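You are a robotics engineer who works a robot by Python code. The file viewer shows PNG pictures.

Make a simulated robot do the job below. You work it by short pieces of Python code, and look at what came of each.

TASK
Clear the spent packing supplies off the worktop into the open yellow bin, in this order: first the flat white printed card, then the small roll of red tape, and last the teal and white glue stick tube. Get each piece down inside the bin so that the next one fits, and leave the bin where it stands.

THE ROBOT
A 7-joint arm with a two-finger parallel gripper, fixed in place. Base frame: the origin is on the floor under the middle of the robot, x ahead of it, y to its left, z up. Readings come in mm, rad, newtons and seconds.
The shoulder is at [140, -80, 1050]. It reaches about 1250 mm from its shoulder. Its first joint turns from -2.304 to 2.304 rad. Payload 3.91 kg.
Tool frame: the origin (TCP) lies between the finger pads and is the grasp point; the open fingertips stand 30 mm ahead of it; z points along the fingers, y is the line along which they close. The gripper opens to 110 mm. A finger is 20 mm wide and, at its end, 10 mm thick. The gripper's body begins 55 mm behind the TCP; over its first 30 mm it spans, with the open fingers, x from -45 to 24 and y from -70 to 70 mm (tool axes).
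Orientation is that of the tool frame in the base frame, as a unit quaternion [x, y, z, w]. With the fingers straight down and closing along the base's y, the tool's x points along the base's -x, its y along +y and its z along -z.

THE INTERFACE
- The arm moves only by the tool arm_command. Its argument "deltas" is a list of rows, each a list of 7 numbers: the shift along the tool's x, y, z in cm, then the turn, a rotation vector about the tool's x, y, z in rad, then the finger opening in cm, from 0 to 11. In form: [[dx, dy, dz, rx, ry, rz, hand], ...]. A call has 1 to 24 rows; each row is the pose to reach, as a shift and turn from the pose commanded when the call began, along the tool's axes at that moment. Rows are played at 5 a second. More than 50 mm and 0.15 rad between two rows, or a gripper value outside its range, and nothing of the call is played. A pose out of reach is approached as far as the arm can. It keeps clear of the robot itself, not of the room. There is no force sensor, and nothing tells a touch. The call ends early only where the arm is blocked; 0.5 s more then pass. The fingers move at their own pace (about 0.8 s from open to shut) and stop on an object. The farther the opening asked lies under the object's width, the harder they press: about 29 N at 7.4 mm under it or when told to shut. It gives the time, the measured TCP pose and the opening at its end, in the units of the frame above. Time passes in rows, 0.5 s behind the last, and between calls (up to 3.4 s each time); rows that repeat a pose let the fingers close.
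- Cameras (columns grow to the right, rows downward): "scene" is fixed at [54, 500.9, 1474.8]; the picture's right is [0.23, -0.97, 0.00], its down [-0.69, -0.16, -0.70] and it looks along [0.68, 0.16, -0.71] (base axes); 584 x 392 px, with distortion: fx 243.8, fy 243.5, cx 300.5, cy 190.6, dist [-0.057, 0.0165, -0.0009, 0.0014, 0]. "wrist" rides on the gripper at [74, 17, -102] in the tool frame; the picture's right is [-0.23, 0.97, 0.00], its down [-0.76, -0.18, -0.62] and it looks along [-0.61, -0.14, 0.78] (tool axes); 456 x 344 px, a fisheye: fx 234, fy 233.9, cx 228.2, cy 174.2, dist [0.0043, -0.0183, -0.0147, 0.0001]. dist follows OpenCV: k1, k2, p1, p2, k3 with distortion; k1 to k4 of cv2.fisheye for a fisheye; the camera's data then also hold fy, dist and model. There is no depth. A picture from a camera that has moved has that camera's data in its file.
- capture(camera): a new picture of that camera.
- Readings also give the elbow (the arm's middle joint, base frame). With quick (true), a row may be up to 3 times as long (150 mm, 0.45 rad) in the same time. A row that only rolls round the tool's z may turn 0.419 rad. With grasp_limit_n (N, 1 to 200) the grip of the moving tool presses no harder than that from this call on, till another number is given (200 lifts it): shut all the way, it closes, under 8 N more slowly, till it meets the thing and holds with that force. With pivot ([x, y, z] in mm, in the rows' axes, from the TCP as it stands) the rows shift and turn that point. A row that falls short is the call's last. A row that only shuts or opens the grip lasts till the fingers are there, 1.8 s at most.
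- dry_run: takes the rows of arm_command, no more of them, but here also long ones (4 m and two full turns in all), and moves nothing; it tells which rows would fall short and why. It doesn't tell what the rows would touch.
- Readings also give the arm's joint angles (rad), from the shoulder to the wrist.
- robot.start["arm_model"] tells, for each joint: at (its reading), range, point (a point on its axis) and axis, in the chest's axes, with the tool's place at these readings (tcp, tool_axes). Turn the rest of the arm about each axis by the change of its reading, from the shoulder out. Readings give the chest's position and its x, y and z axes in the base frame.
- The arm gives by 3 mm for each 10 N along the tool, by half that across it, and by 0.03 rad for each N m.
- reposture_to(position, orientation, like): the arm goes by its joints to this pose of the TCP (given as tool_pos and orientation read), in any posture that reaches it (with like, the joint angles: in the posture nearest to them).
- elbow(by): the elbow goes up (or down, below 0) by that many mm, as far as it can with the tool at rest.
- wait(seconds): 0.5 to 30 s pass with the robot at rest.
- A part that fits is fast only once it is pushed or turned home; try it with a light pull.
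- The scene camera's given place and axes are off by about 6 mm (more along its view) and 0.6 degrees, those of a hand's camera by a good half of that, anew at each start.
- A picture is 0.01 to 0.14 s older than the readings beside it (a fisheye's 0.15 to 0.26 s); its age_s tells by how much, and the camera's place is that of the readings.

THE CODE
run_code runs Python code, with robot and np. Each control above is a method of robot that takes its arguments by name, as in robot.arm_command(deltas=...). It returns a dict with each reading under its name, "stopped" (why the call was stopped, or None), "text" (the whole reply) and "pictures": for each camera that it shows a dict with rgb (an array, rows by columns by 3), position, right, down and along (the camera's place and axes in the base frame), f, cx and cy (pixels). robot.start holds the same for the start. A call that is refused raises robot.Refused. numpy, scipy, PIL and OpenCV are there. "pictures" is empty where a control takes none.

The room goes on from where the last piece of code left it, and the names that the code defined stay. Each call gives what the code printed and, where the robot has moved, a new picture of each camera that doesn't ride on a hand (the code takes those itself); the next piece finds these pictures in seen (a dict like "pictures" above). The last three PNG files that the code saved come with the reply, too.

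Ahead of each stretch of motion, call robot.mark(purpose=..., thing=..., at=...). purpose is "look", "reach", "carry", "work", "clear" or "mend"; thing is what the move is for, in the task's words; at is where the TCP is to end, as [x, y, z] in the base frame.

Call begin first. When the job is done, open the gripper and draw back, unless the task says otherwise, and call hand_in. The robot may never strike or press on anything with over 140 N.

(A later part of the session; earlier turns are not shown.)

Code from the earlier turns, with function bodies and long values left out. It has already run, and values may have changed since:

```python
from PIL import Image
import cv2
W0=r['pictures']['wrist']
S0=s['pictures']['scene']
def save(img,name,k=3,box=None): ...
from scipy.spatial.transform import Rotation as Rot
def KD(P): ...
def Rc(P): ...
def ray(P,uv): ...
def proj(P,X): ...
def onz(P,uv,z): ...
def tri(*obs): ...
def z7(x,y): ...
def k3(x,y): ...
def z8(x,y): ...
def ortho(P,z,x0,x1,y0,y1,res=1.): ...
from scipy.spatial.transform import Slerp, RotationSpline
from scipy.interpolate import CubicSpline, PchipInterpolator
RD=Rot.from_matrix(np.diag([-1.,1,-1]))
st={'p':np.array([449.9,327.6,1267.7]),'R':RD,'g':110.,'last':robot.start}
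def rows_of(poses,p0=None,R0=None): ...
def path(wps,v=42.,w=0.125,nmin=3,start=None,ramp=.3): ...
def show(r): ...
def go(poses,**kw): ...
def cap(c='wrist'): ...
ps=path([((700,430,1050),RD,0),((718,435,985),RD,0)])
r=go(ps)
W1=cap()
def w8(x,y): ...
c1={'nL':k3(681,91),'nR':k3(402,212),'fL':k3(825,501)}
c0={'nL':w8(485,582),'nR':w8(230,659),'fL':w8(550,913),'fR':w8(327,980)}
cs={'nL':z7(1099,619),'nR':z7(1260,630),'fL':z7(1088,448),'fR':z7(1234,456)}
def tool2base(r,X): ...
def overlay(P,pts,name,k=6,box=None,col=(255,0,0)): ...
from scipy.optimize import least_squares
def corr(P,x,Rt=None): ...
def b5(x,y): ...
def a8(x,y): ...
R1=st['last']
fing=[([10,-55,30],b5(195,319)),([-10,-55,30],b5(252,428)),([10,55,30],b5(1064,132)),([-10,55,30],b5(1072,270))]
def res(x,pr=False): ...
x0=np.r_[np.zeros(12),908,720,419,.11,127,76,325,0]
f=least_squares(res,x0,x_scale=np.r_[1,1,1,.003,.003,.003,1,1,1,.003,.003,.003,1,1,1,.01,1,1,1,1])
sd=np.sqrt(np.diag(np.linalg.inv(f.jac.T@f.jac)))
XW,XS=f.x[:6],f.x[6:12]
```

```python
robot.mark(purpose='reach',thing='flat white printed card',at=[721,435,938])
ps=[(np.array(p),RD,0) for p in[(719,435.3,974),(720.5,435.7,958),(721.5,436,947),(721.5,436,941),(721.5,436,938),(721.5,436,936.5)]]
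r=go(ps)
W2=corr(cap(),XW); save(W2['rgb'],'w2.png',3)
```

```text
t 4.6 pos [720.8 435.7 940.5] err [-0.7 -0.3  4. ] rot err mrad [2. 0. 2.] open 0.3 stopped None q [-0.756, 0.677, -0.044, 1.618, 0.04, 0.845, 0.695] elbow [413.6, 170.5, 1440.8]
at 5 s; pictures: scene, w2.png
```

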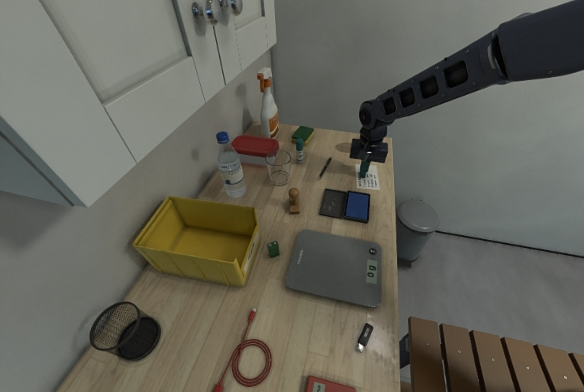

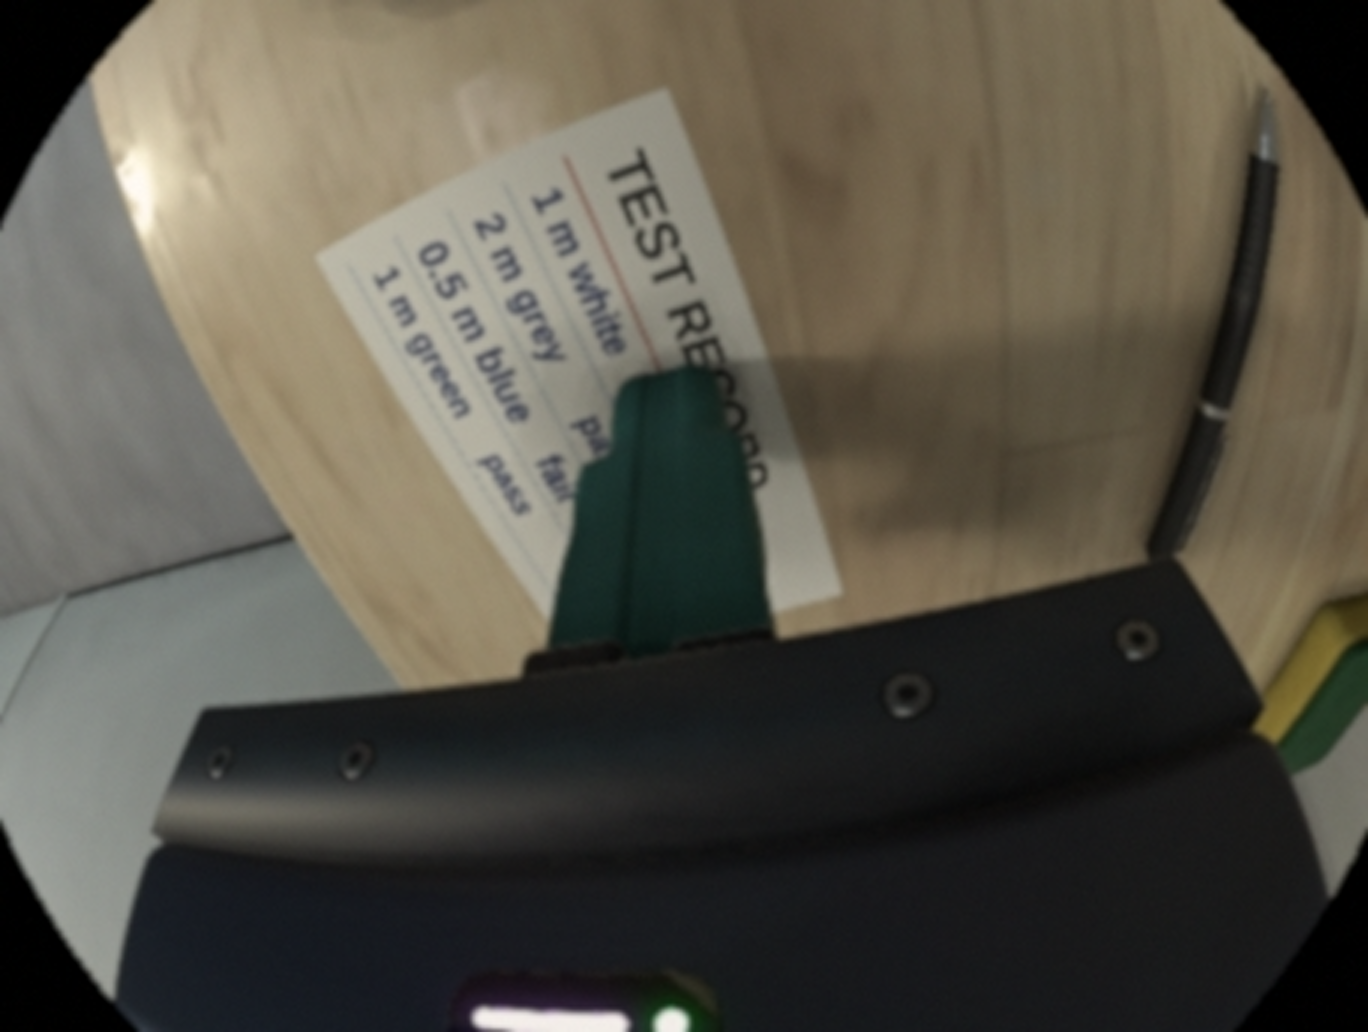

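```python
def res2(x): return np.r_[res(x),(x[12]-910.4)/.5]
f=least_squares(res2,f.x,x_scale=np.r_[1,1,1,.003,.003,.003,1,1,1,.003,.003,.003,1,1,1,.01,1,1,1,1])
XW,XS=f.x[:6],f.x[6:12]; ZT=910.
with np.printoptions(precision=3): print(f.x)
def capw(): return corr(cap('wrist'),XW)
def caps(): return corr(cap('scene'),XS)
W2=capw()
print([onz(W2,k3(*p),910.4) for p in[(667,87),(315,257),(843,595)]],[onz(W2,k3(*p),910)[:2] for p in[(92,80),(165,295),(290,535),(400,688)]])
robot.mark(purpose='work',thing='flat white printed card',at=[721,353,940])
ps=path([((721.5,353,938),RD,0)],v=13,start=(np.array([721.5,436,937.7]),RD,0))
r=go(ps)
W3=capw(); save(W3['rgb'],'w3.png',3)
```

```text
[  2.331   0.389   3.109  -0.001   0.001   0.002   2.602  -1.855  -1.544
  -0.002  -0.004  -0.008 910.357 722.243 420.572   0.125 127.795  76.334
 327.641   2.427]
[array([656.2, 451.1, 910.4]), array([666.2, 374.1, 910.4]), array([784.9, 467.3, 910.4])] [array([593. , 328.5]), array([658. , 329.6]), array([731.4, 327.2]), array([797. , 327.5])]
t 6.9 pos [721.5 353.7 941.7] err [0.  0.7 3.7] rot err mrad [2. 0. 2.] open 0.3 stopped None q [-0.674, 0.602, -0.045, 1.763, 0.04, 0.775, 0.606] elbow [408.8, 131.0, 1472.4]
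at 7 s; pictures: scene, w3.png
```

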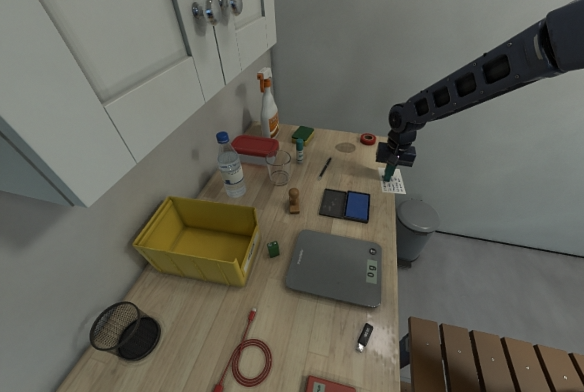

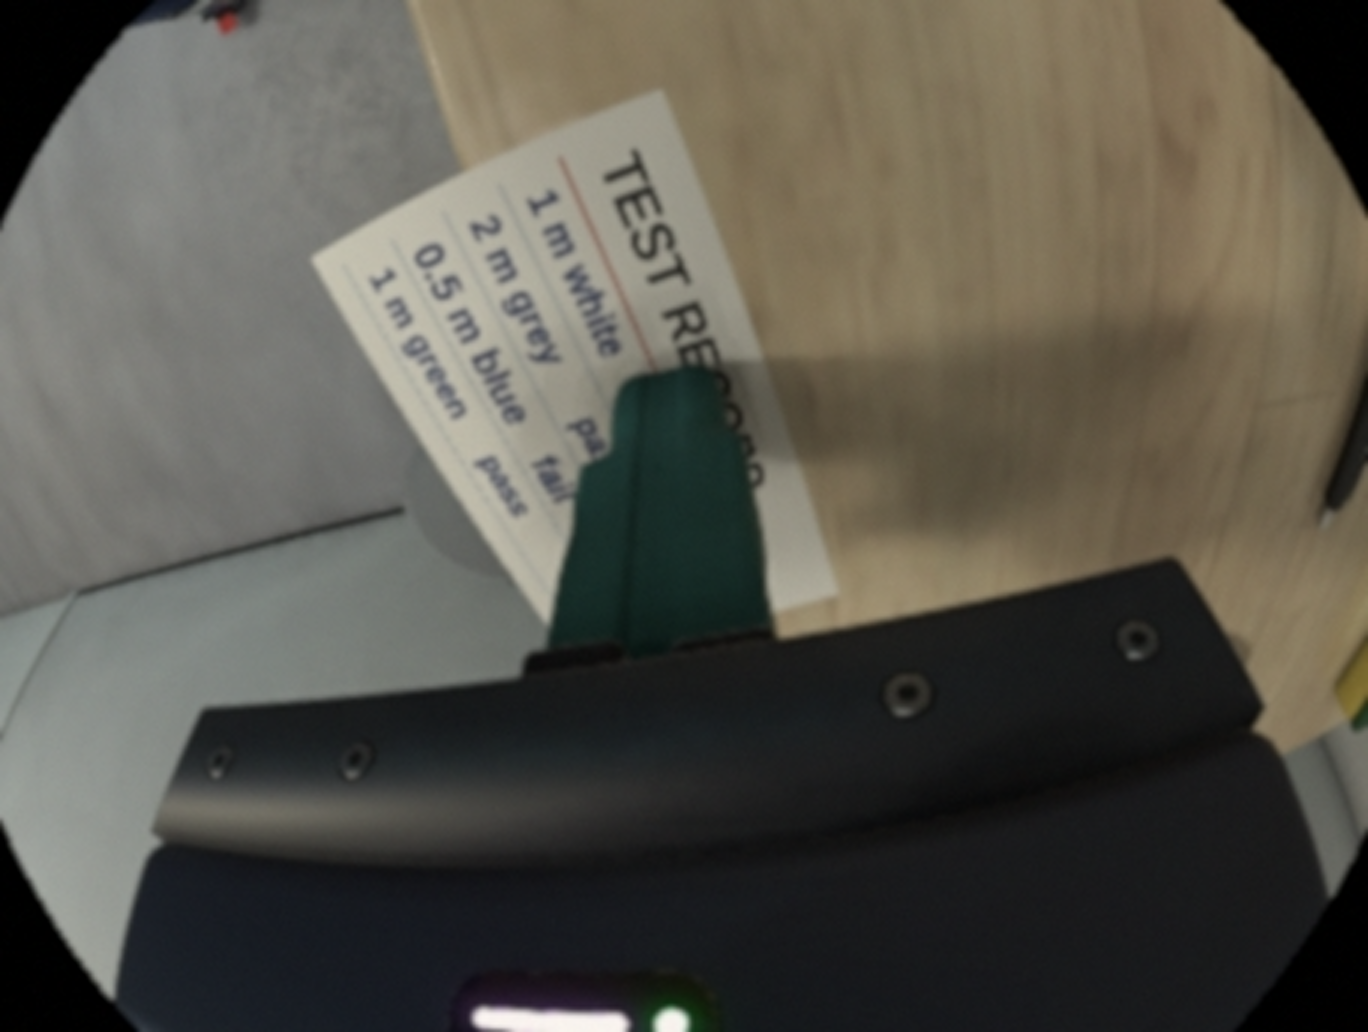

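```python
zc=911.3
nL,nR,fL=[onz(W3,k3(*p),zc) for p in[(662,88),(310,259),(838,594)]]
print(nL,nR,fL,'centre',(nR+fL)/2,[onz(W3,k3(*p),zc-.4)[:2] for p in[(410,5),(435,85),(463,166)]])
Image.fromarray(ortho(W3,zc,600,840,240,440,.25)).save('o.png')
S3=caps(); save(S3['rgb'],'s3.png',3)
def frame(z,y):
    z=np.array(z,float);z/=np.linalg.norm(z);y=np.array(y,float);y-=z*(y@z);y/=np.linalg.norm(y)
    return Rot.from_matrix(np.c_[np.cross(y,z),y,z])
# forward kinematics
am=robot.start['arm_model']; CH=np.array(robot.start['chest position'])
def fk(q):
    R=np.eye(3);t=np.zeros(3);pts=[]
    for i in range(7):
        a=np.array(am['axis'][i]);a/=np.linalg.norm(a);p=np.array(am['point'][i]);pts.append(R@p+t+CH)
        Ri=Rot.from_rotvec(a*(q[i]-am['at'][i])).as_matrix(); t=t+R@(p-Ri@p); R=R@Ri
    return R@np.array(am['tcp'])+t+CH,Rot.from_matrix(R@np.array(am['tool_axes']).T),np.array(pts)
print(fk(st['last']['joint angles'])[0],fk(st['last']['joint angles'])[2])
for phi in (0,20,35):
    d=np.array([np.sin(np.radians(phi)),np.cos(np.radians(phi)),0]); Rg=frame(d,[0,0,1])
    tip=np.array([700,319,911.]); 
    print(phi,robot.dry_run(deltas=rows_of([(np.array([721,330,1000.]),RD,30),(tip-90*d,Rg,40),(tip-30*d,Rg,40)]))['text'])
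```

```text
[655.2 367.5 911.3] [665.1 290.8 911.3] [782.1 383.1 911.3] centre [723.6 336.9 911.3] [array([624.5, 328.7]), array([641.9, 328.6]), array([658.9, 328.8])]
[720.8 353.8 941.1] [[ 139.8  -79.8  880.1]
 [ 139.8  -79.8 1050.1]
 [ 211.6  -22.5 1183.8]
 [ 408.9  132.6 1470.6]
 [ 525.8  216.5 1388. ]
 [ 720.8  353.1 1146.1]
 [ 720.8  353.4 1076.1]]
0 every row is in reach
20 every row is in reach
35 every row is in reach
at 7 s; pictures: scene, o.png, s3.png
```

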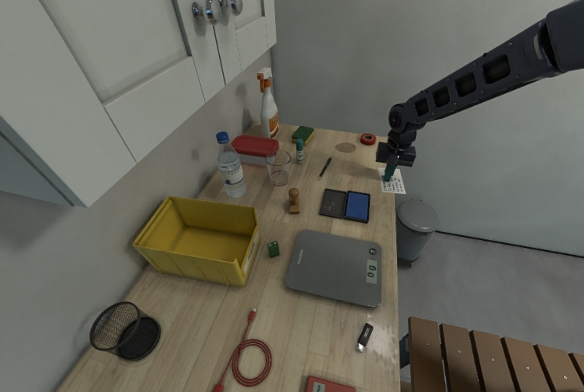

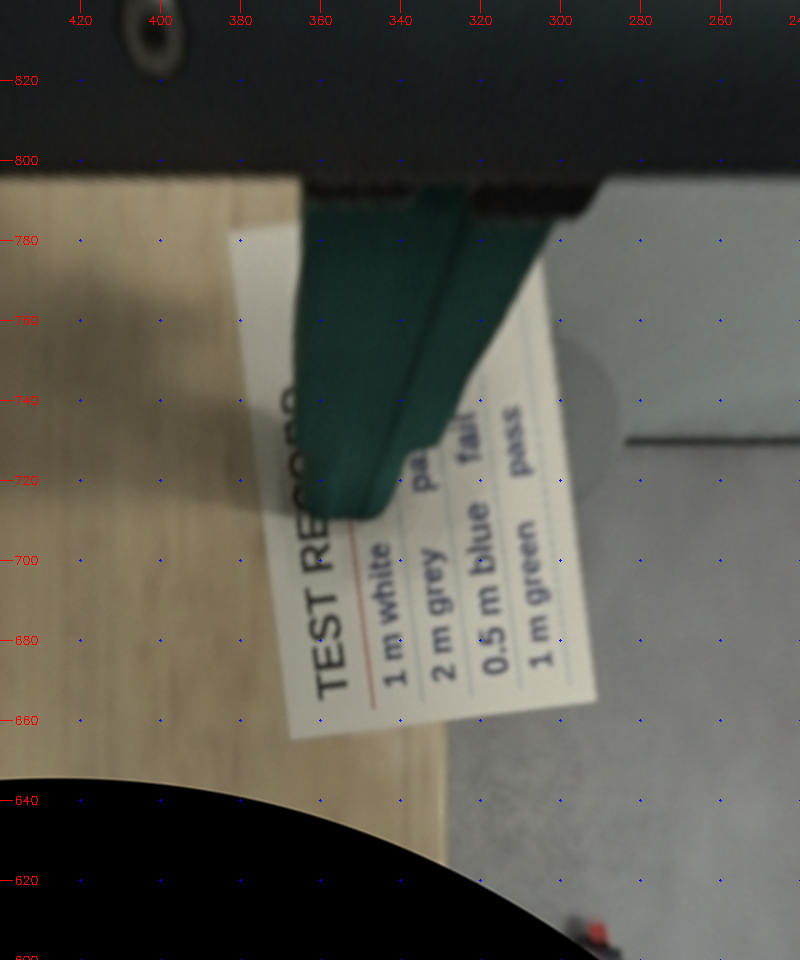

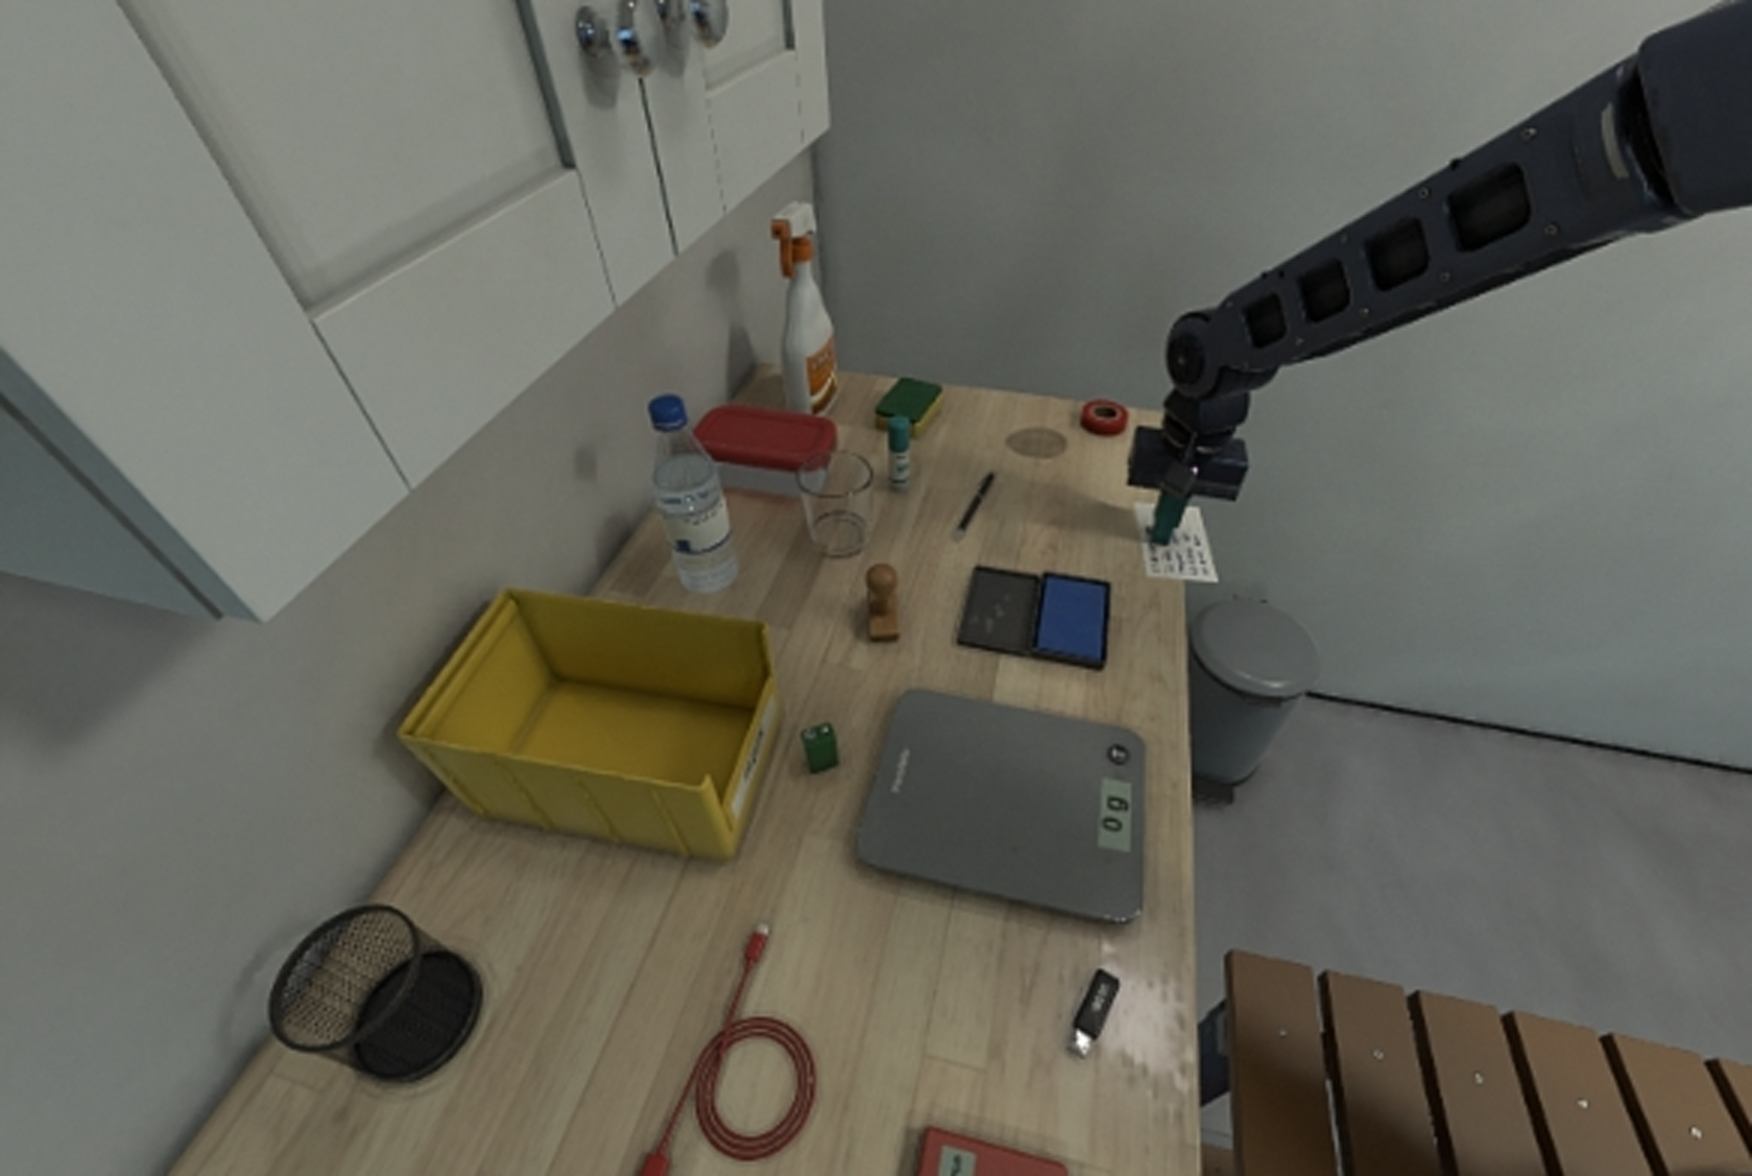

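```python
S0c=corr(S0,XS); W0c=corr(W0,XW)
for h in (110,115,120,125,130):
    print(h,[onz(S0c,z8(*p),ZT+h)[:2] for p in[(103,515),(388,132),(1082,218),(915,665)]])
for n,p in {'bin nearfront bot':(995,852),'bin nearback bot':(325,738),'bin inner farback':(522,368),'inner far front':(1045,452),'inner back':(410,560)}.items(): print(n,onz(S0c,z8(*p),ZT+2))
for h in (50,60,70):
    print('lip',h,[onz(S0c,z8(*p),ZT+h) for p in[(968,708),(1095,365)]])
save(W0['rgb'],'a.png',12,(360,0,456,50))
save(S3['rgb'],'b.png',14,(215,195,285,295))
```

```text
110 [array([242.8, 925. ]), array([390.5, 934.1]), array([410.8, 699.1]), array([257.9, 686.6])]
115 [array([240.7, 920.3]), array([386.9, 929.4]), array([406.9, 696.9]), array([255.7, 684.5])]
120 [array([238.7, 915.7]), array([383.2, 924.6]), array([403. , 694.8]), array([253.5, 682.5])]
125 [array([236.6, 911. ]), array([379.5, 919.8]), array([399.1, 692.6]), array([251.3, 680.4])]
130 [array([234.6, 906.4]), array([375.9, 915.1]), array([395.2, 690.4]), array([249. , 678.4])]
bin nearfront bot [255.3 682.9 912. ]
bin nearback bot [236.2 900.4 912. ]
bin inner farback [378.8 918.  912. ]
inner far front [391.6 720.7 912. ]
inner back [298.9 911.3 912. ]
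lip 50 [array([275.8, 691. , 960. ]), array([398.8, 698.5, 960. ])]
lip 60 [array([271.5, 687.3, 970. ]), array([392.1, 694.6, 970. ])]
lip 70 [array([267.3, 683.5, 980. ]), array([385.5, 690.7, 980. ])]
at 7 s; pictures: a.png, b.png
```

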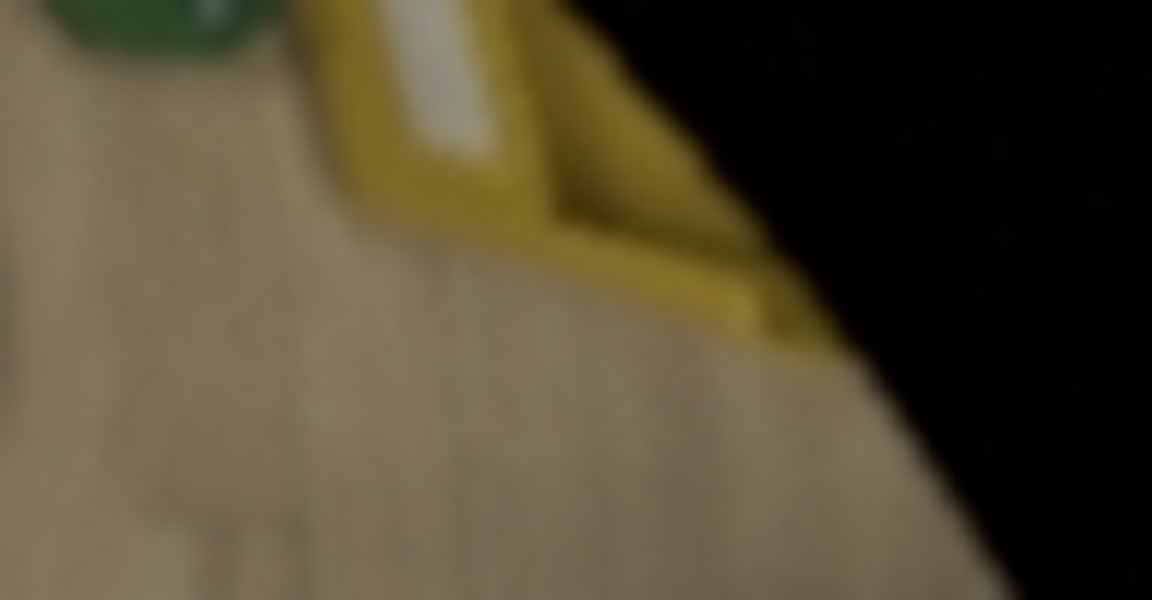

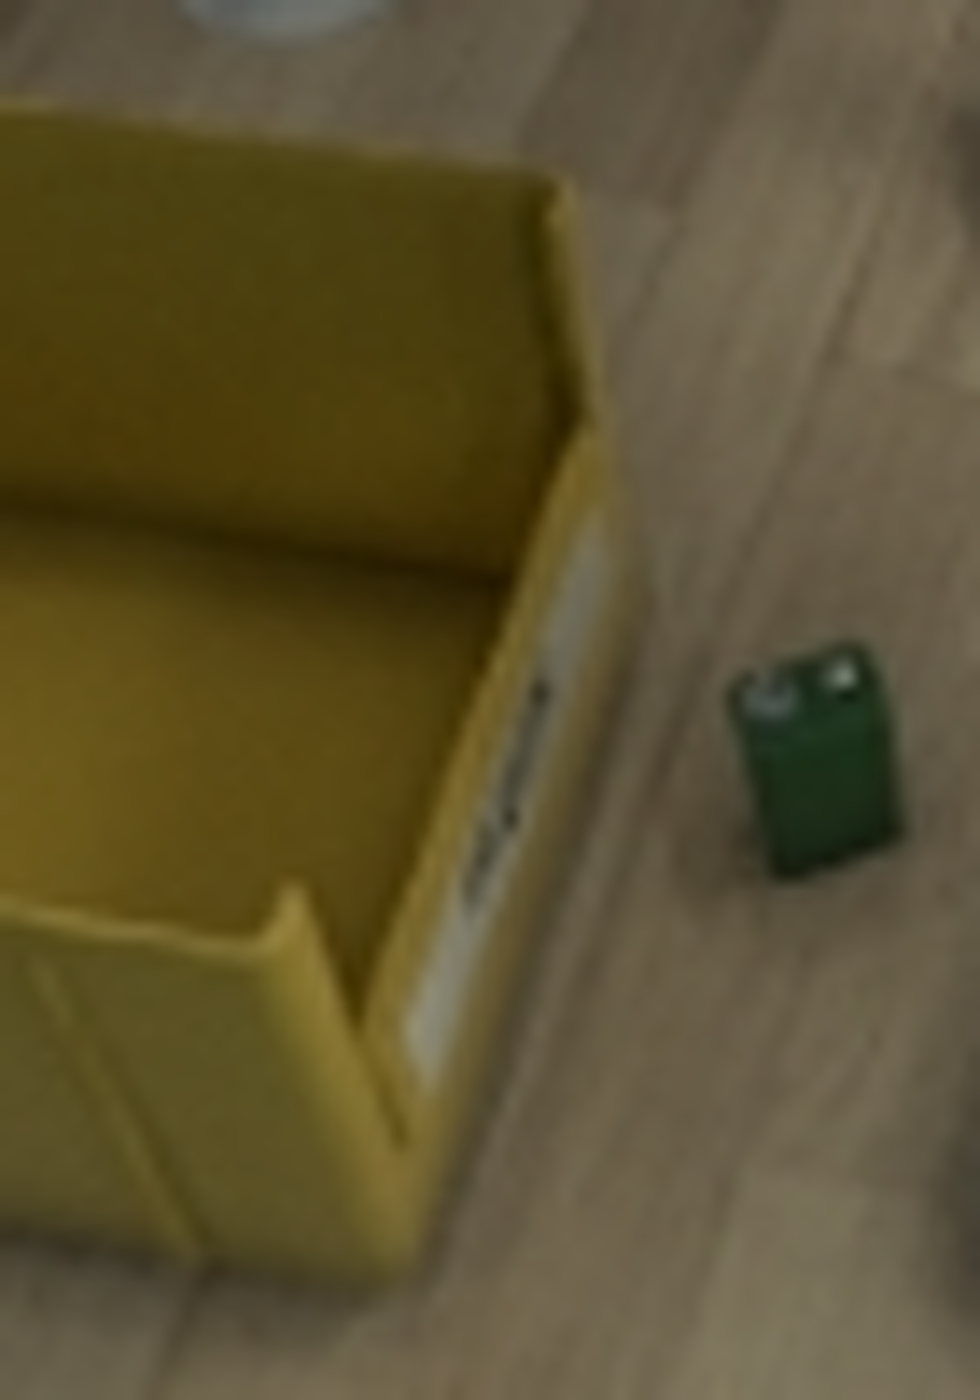

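```python
def zz(x,y,k,x0,y0): return (x0+(x+.5)/k-.5,y0+(y+.5)/k-.5)
print('top',tri((S0c,zz(566,178,14,215,195)),(W0c,zz(768,345,12,360,0))))
print('post',tri((S0c,zz(553,220,14,215,195)),(W0c,zz(760,290,12,360,0))))
print('lip',tri((S0c,zz(585,425,14,215,195)),(W0c,zz(555,218,12,360,0))))
print('bot',onz(W0c,zz(360,210,12,360,0),ZT))
# bin frame: origin at floor centre; u across, v along
BIN=dict(c=np.array([317.,801.,ZT]),yaw=np.radians(4.2),w=148.,l=232.,h=124.,lip=68.)
def binR(): return Rot.from_rotvec([0,0,BIN['yaw']])
def sdbox(P,lo,hi):
    q=np.maximum(np.array(lo)-P,P-np.array(hi)); return np.linalg.norm(np.maximum(q,0),axis=1)+np.minimum(q.max(1),0)
def bindist(P):
    Q=binR().inv().apply(P-BIN['c']); w,l,h=BIN['w']/2,BIN['l']/2,BIN['h']
    B=[((-w,-l,-50),(-w+4,l,h)),((w-4,-l,-50),(w,l,h)),((-w,l-16,-50),(w,l+40,h)),((-w,-l,-50),(w,-l+4,BIN['lip'])),((-w,-l,-50),(-w+14,-l+5,h)),((w-14,-l,-50),(w,-l+5,h))]
    return np.min([sdbox(Q,*b) for b in B],0)
def boxpts(lo,hi,s=7):
    g=[np.linspace(a,b,max(2,int(np.ceil((b-a)/s))+1)) for a,b in zip(lo,hi)]
    P=np.stack(np.meshgrid(*g,indexing='ij'),-1).reshape(-1,3)
    return P[(np.isclose(P,lo)|np.isclose(P,hi)).any(1)]
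def hand(g):
    h=g/2
    return np.vstack([boxpts((-10,0+h,5),(10,h+11,30)),boxpts((-10,-h-11,5),(10,-h,30)),boxpts((-11,h,-55),(11,h+18,5)),boxpts((-11,-h-18,-55),(11,-h,5)),
      boxpts((-45,-70,-85),(24,70,-55)),boxpts((-45,-72,-125),(32,72,-85),10),boxpts((50,-8,-130),(100,42,-85),10)])
from scipy.optimize import minimize
uu=(fL-nL);uu/=np.linalg.norm(uu);vv=np.cross([0,0,1],uu);CC=(nR+fL)/2
cardW=np.array([CC+uu*a+vv*b for a in np.linspace(-63.7,63.7,15) for b in np.linspace(-38.2,38.2,9)])
def grip(phi,x):
    ph=np.radians(phi); d=np.array([np.sin(ph),np.cos(ph),0]); tip=np.array([x,328.7-4-10*np.sin(abs(ph)),911.])
    return tip-30*d,frame(d,[0,0,1])
H=hand(16)
def evalp(p,R,cardT):
    c=p+R.apply(cardT); h=p+R.apply(H); wr=p+R.apply([0,0,-205])
    q=binR().inv().apply(c-BIN['c'])
    return dict(hand=min(bindist(h).min(),h[:,2].min()-ZT-3),card=min(70-np.abs(q[:,0]).max(),100-q[:,1].max(),q[:,1].min()+112),low=c[:,2].min()-ZT-3,com=c[:,2].mean()-ZT-3,tilt=np.degrees(np.arccos(abs(R.apply([0,1,0])[2]))),wr=wr,zdir=R.apply([0,0,1]),ydir=R.apply([0,1,0]))
for phi,x in((0,690),(35,688),(45,692),(55,698)):
    pg,Rg=grip(phi,x); cT=Rg.inv().apply(cardW-pg)
    print('phi',phi,'hand-to-edge',(328.7-(pg+Rg.apply(H[H[:,2]<-50]))[:,1].max()).round(1))
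    for y0 in ([0,.7,.7],[-1,0,.3],[1,0,.3]):
        R0=frame([0,.65,-.75],y0)
        def cost(v):
            e=evalp(v[:3]*20+[317,790,1010],Rot.from_rotvec(v[3:]*.2)*R0,cT)
            return e['com']+.3*e['low']+.3*e['tilt']+5*max(0,14-e['hand'])+5*max(0,12-e['card'])+5*max(0,4-e['low'])+.5*max(0,min(e['wr'][2]-1190,e['wr'][1]-670))
        o=minimize(cost,np.zeros(6),method='Nelder-Mead',options=dict(maxfev=900,initial_simplex=np.vstack([np.zeros(6),np.eye(6)])))
        p=o.x[:3]*20+[317,790,1010];R=Rot.from_rotvec(o.x[3:]*.2)*R0
        with np.printoptions(precision=2): print('  ',round(o.fun),p.round(),{k:np.round(v,2) for k,v in evalp(p,R,cT).items()})
```

```text
top (array([ 397.8,  691.9, 1036.2]), [0.8, 0.8])
post (array([ 388. ,  690.5, 1037.3]), [1.2, 1.2])
lip (array([386.8, 691.9, 980.2]), [0.8, 0.8])
bot [395.2 698.7 910. ]
phi 0 hand-to-edge 89.0
   132 [ 293.  801. 1013.] {'hand': np.float64(14.0), 'card': np.float64(0.59), 'low': np.float64(4.0), 'com': np.float64(57.43), 'tilt': np.float64(54.92), 'wr': array([ 341.34,  674.49, 1166.69]), 'zdir': array([-0.23,  0.62, -0.75]), 'ydir': array([0.23, 0.78, 0.57])}
   78 [349. 767. 997.] {'hand': np.float64(14.07), 'card': np.float64(33.72), 'low': np.float64(4.01), 'com': np.float64(44.51), 'tilt': np.float64(89.79), 'wr': array([ 351.44,  749.99, 1200.97]), 'zdir': array([-0.01,  0.08, -1.  ]), 'ydir': array([-1.  , -0.09,  0.  ])}
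   86 [ 307.  779. 1026.] {'hand': np.float64(14.0), 'card': np.float64(12.0), 'low': np.float64(4.0), 'com': np.float64(64.81), 'tilt': np.float64(67.98), 'wr': array([ 310.81,  670.  , 1199.69]), 'zdir': array([-0.02,  0.53, -0.85]), 'ydir': array([0.69, 0.62, 0.37])}
phi 35 hand-to-edge 46.6
   124 [ 311.  782. 1014.] {'hand': np.float64(14.0), 'card': np.float64(1.07), 'low': np.float64(4.0), 'com': np.float64(54.89), 'tilt': np.float64(43.25), 'wr': array([ 355.08,  633.7 , 1147.96]), 'zdir': array([-0.22,  0.73, -0.65]), 'ydir': array([0.08, 0.68, 0.73])}
   77 [ 335.  715. 1007.] {'hand': np.float64(14.0), 'card': np.float64(12.0), 'low': np.float64(5.79), 'com': np.float64(51.64), 'tilt': np.float64(79.34), 'wr': array([ 352.54,  597.77, 1174.19]), 'zdir': array([-0.09,  0.57, -0.81]), 'ydir': array([-0.98,  0.12,  0.18])}
   97 [ 336.  760. 1047.] {'hand': np.float64(14.01), 'card': np.float64(12.0), 'low': np.float64(4.0), 'com': np.float64(72.04), 'tilt': np.float64(78.05), 'wr': array([ 273.26,  646.59, 1205.65]), 'zdir': array([ 0.31,  0.55, -0.78]), 'ydir': array([ 0.95, -0.23,  0.21])}
phi 45 hand-to-edge 21.7
   79 [ 320.  765. 1025.] {'hand': np.float64(14.15), 'card': np.float64(12.0), 'low': np.float64(4.0), 'com': np.float64(61.11), 'tilt': np.float64(55.54), 'wr': array([ 355.02,  628.59, 1174.21]), 'zdir': array([-0.17,  0.67, -0.73]), 'ydir': array([0.4 , 0.72, 0.57])}
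   76 [ 297.  774. 1013.] {'hand': np.float64(14.0), 'card': np.float64(12.0), 'low': np.float64(4.0), 'com': np.float64(54.9), 'tilt': np.float64(65.91), 'wr': array([ 324.14,  642.02, 1167.69]), 'zdir': array([-0.13,  0.64, -0.75]), 'ydir': array([-0.86,  0.3 ,  0.41])}
   75 [ 322.  778. 1019.] {'hand': np.float64(14.0), 'card': np.float64(12.0), 'low': np.float64(4.13), 'com': np.float64(57.73), 'tilt': np.float64(51.82), 'wr': array([ 368.47,  634.96, 1157.69]), 'zdir': array([-0.23,  0.7 , -0.68]), 'ydir': array([0.34, 0.71, 0.62])}
phi 55 hand-to-edge -3.8
   72 [ 322.  792. 1011.] {'hand': np.float64(14.0), 'card': np.float64(12.0), 'low': np.float64(4.0), 'com': np.float64(54.67), 'tilt': np.float64(52.45), 'wr': array([ 358.24,  650.55, 1154.69]), 'zdir': array([-0.18,  0.69, -0.7 ]), 'ydir': array([0.35, 0.71, 0.61])}
   84 [ 308.  752. 1018.] {'hand': np.float64(14.03), 'card': np.float64(34.73), 'low': np.float64(4.0), 'com': np.float64(59.1), 'tilt': np.float64(79.55), 'wr': array([ 285.8 ,  608.51, 1162.87]), 'zdir': array([ 0.11,  0.7 , -0.71]), 'ydir': array([-0.93,  0.33,  0.18])}
   82 [ 329.  783. 1023.] {'hand': np.float64(14.01), 'card': np.float64(12.0), 'low': np.float64(4.0), 'com': np.float64(61.17), 'tilt': np.float64(63.82), 'wr': array([ 322.8 ,  657.79, 1185.28]), 'zdir': array([ 0.03,  0.61, -0.79]), 'ydir': array([0.72, 0.54, 0.44])}
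at 7 s; pictures: none, as the robot has not moved
```

```python
BIN.update(c=np.array([316.,801.,ZT]),h=126.,lip=70.)
pg,Rg=grip(43,692); d=Rg.apply([0,0,1]); print(pg,d)
def mix(Ra,Rb,t): return Slerp([0,1],Rot.concatenate([Ra,Rb]))(t)
pre=pg-62*d
wps=[((721,352,962),RD,2),((695,305,985),mix(RD,Rg,.3),16),((650,255,955),mix(RD,Rg,.72),32),(pre,Rg,36)]
ps=path(wps,v=36,w=.125)
def dense(ps,n=4):
    o=[];prev=(st['p'],st['R'],st['g'])
    for a in ps:
        for t in np.arange(1,n+1)/n: o.append((prev[0]*(1-t)+a[0]*t,mix(prev[1],a[1],t),prev[2]*(1-t)+a[2]*t))
        prev=a
    return o
from scipy.spatial import cKDTree
cardD=np.array([CC+uu*a+vv*b for a in np.linspace(-63.7,63.7,50) for b in np.linspace(-38.2,38.2,30)]); tree=cKDTree(cardD)
def tabledist(P): return sdbox(P,(-500,328.5,0),(1000,1000,ZT))
for p,R,g in ps:
    h=p+R.apply(hand(g)); print(p,round(g),'table',tabledist(h).min().round(),'card',tree.query(h)[0].min().round())
print(len(ps),robot.dry_run(deltas=rows_of(ps))['text'])
```

```text
[671.5 295.9 911. ] [0.7 0.7 0. ]
[721.4 352.7 951. ] 1 table 11.0 card 10.0
[718.2 346.5 971.3] 5 table 31.0 card 29.0
[712.5 335.4 978.3] 8 table 36.0 card 35.0
[706.9 324.9 982. ] 11 table 40.0 card 37.0
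[701.2 314.7 984.2] 13 table 43.0 card 38.0
[694.9 304.8 985. ] 16 table 46.0 card 37.0
[687.7 294.6 983.7] 19 table 49.0 card 35.0
[680.  284.3 980.3] 22 table 51.0 card 31.0
[672.2 274.4 975.4] 25 table 53.0 card 28.0
[664.5 265.8 969.4] 28 table 55.0 card 25.0
[657.2 259.1 962.7] 30 table 56.0 card 24.0
[650.5 255.2 955.6] 32 table 55.0 card 23.0
[644.6 253.4 947.4] 33 table 53.0 card 22.0
[639.2 252.  937.1] 34 table 51.0 card 22.0
[634.3 251.  925.5] 35 table 50.0 card 24.0
[630.9 250.6 915.9] 36 table 50.0 card 28.0
[629.3 250.6 911. ] 36 table 49.0 card 30.0
17 every row is in reach
at 7 s; pictures: scene
```

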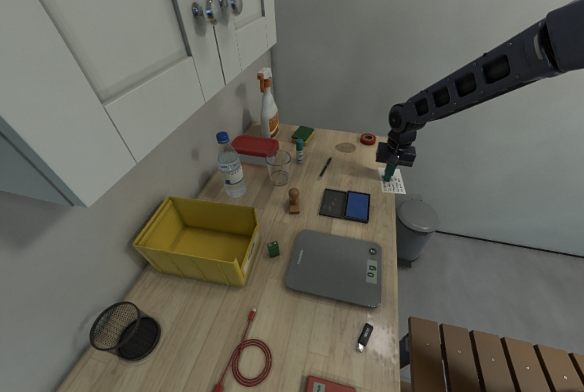

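```python
for z in (500,600,700,750,800,850):
    print(z,[onz(S0c,k3(*p),z)[:2] for p in[(1228,952),(1500,1013),(1745,1062)]],[onz(W0c,k3(*p),z)[:2] for p in[(72,255),(190,166),(300,100)]])
```

```text
500 [array([433.5, 165. ]), array([ 432.5, -155.9]), array([ 442.3, -417.9])] [array([ 259.6, -673.9]), array([ 264.9, -341.6]), array([ 265.7, -130.9])]
600 [array([394.8, 199.1]), array([393.9, -88.9]), array([ 402.6, -324.1])] [array([ 273.4, -556.2]), array([ 278.2, -262.3]), array([278.8, -75.8])]
700 [array([356. , 233.3]), array([355.2, -22. ]), array([ 363. , -230.4])] [array([ 287.3, -438.5]), array([ 291.4, -182.9]), array([292. , -20.7])]
750 [array([336.6, 250.3]), array([335.9,  11.5]), array([ 343.2, -183.5])] [array([ 294.2, -379.7]), array([ 298. , -143.2]), array([298.5,   6.8])]
800 [array([317.3, 267.4]), array([316.6,  45. ]), array([ 323.3, -136.6])] [array([ 301.2, -320.9]), array([ 304.6, -103.5]), array([305.1,  34.3])]
850 [array([297.9, 284.4]), array([297.2,  78.5]), array([303.5, -89.7])] [array([ 308.1, -262. ]), array([311.3, -63.8]), array([311.7,  61.8])]
at 7 s; pictures: none, as the robot has not moved
```

```python
robot.mark(purpose='reach',thing='flat white printed card',at=pg.round().tolist())
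ps=[(np.array([721.5,353,943.]),RD,0)]+ps
r=go(ps)
W4=capw(); save(W4['rgb'],'w4.png',3)
```

```text
t 12.4 pos [629.3 251.6 909.8] err [ 0.   1.  -1.2] rot err mrad [ 1.3 -0.5 -2.6] open 35.9 stopped None q [0.688, 1.688, 1.248, 2.492, -0.391, -1.025, 0.117] elbow [577.2, -389.9, 974.6]
at 12 s; pictures: scene, w4.png
```

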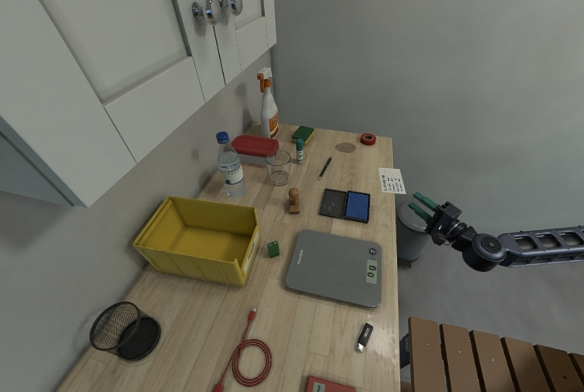

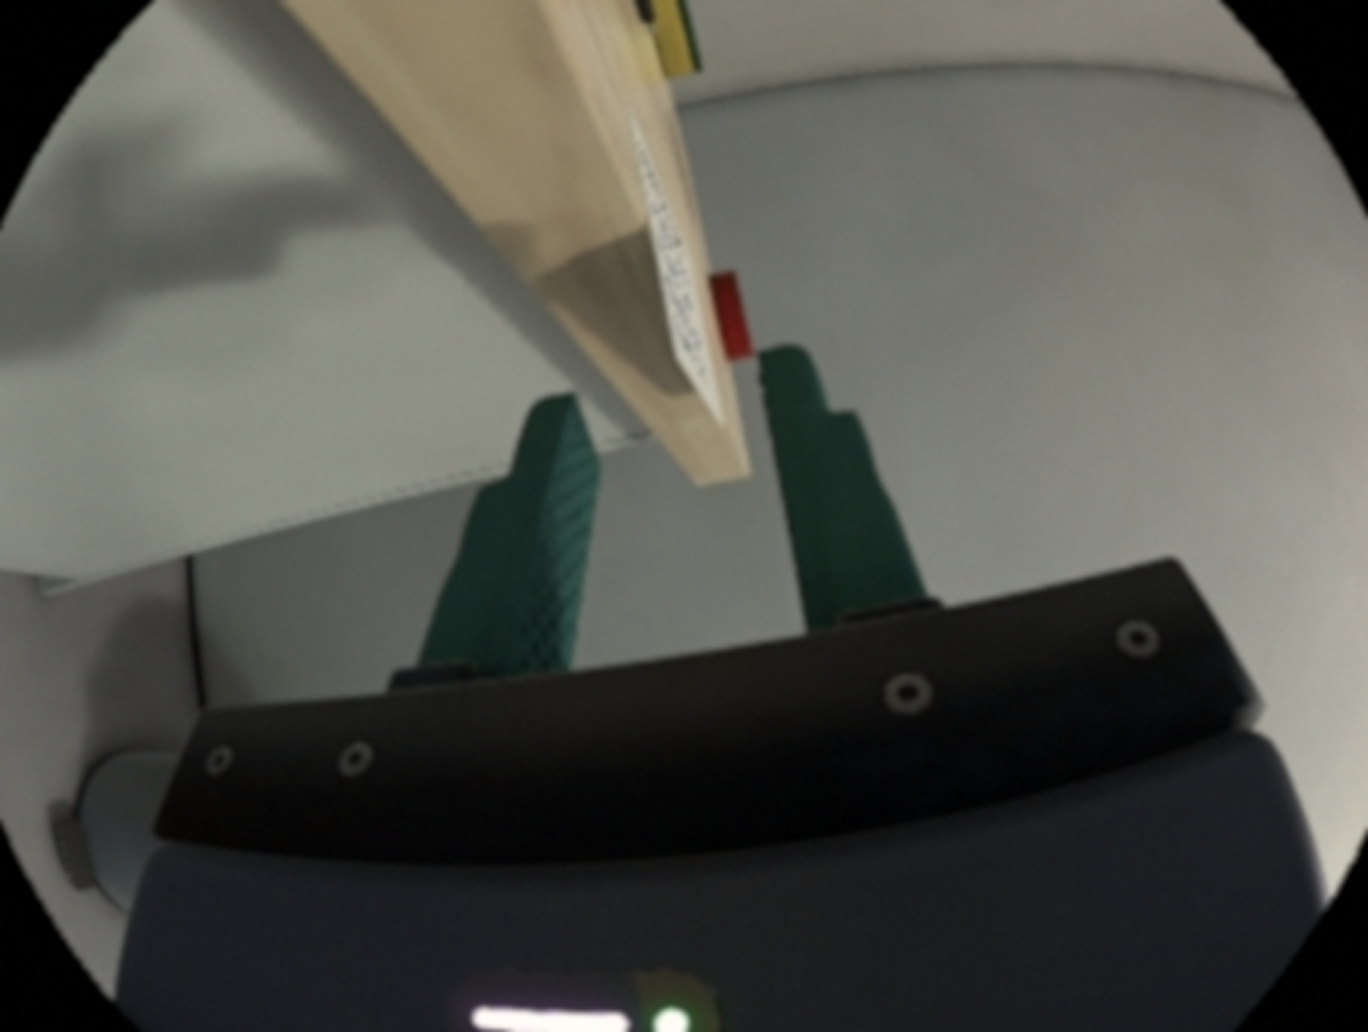

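```python
W4=capw()
cor=[CC+uu*a*63.7+vv*b*38.2 for a in(-1,1) for b in(-1,1)]
overlay(W4,cor+[[x,328.7,ZT] for x in range(620,1000,40)]+list(tool2base(st['last'],[[10,0,30],[-10,0,30]])),'a.png',8,(170,20,300,170))
print(np.array(cor))
S4=caps()
overlay(S4,cor,'b.png',10,(360,150,460,230))
```

```text
[[665.  291.3 911.3]
 [655.7 367.1 911.3]
 [791.5 306.8 911.3]
 [782.2 382.6 911.3]]
at 12 s; pictures: a.png, b.png
```

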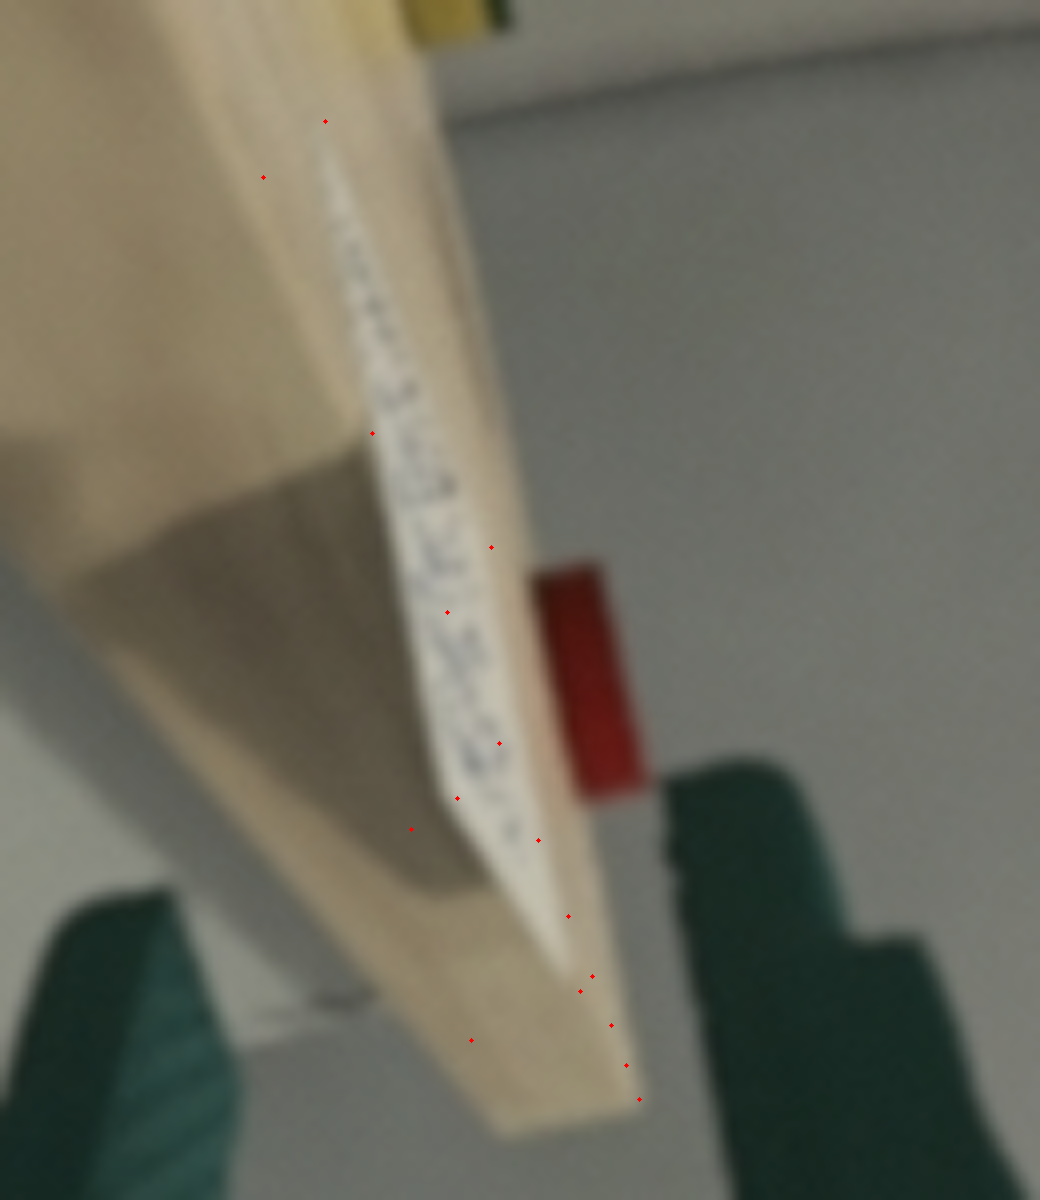

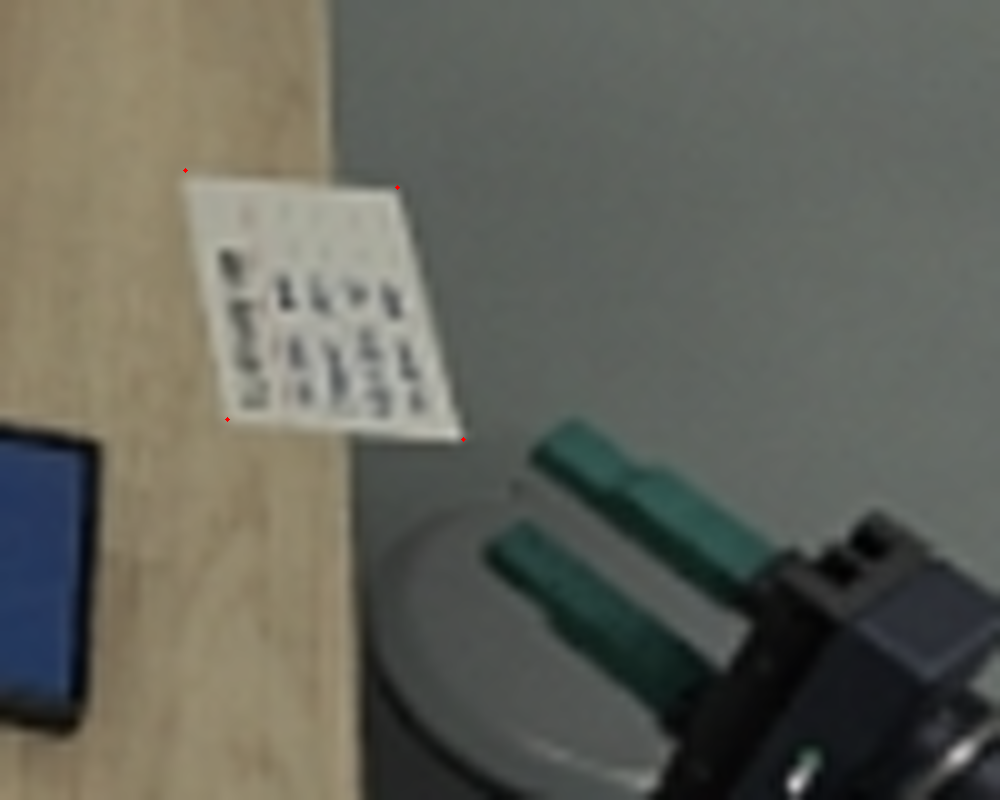

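```python
pg2=pg+[0,-1.2,1.1]
ps=path([(pg2,Rg,22)],v=18)+[(pg2,Rg,0)]
r=go(ps)
W5=capw(); save(W5['rgb'],'w5.png',3); S5=caps(); overlay(S5,cor,'b.png',10,(360,150,460,230))
```

```text
t 14.7 pos [671.9 293.9 911.6] err [ 0.4 -0.8 -0.5] rot err mrad [ 1.3 -0.5 -2.6] open 1.6 stopped None q [0.597, 1.679, 1.293, 2.375, -0.351, -0.995, 0.136] elbow [609.4, -344.6, 980.3]
at 15 s; pictures: scene, w5.png, b.png
```

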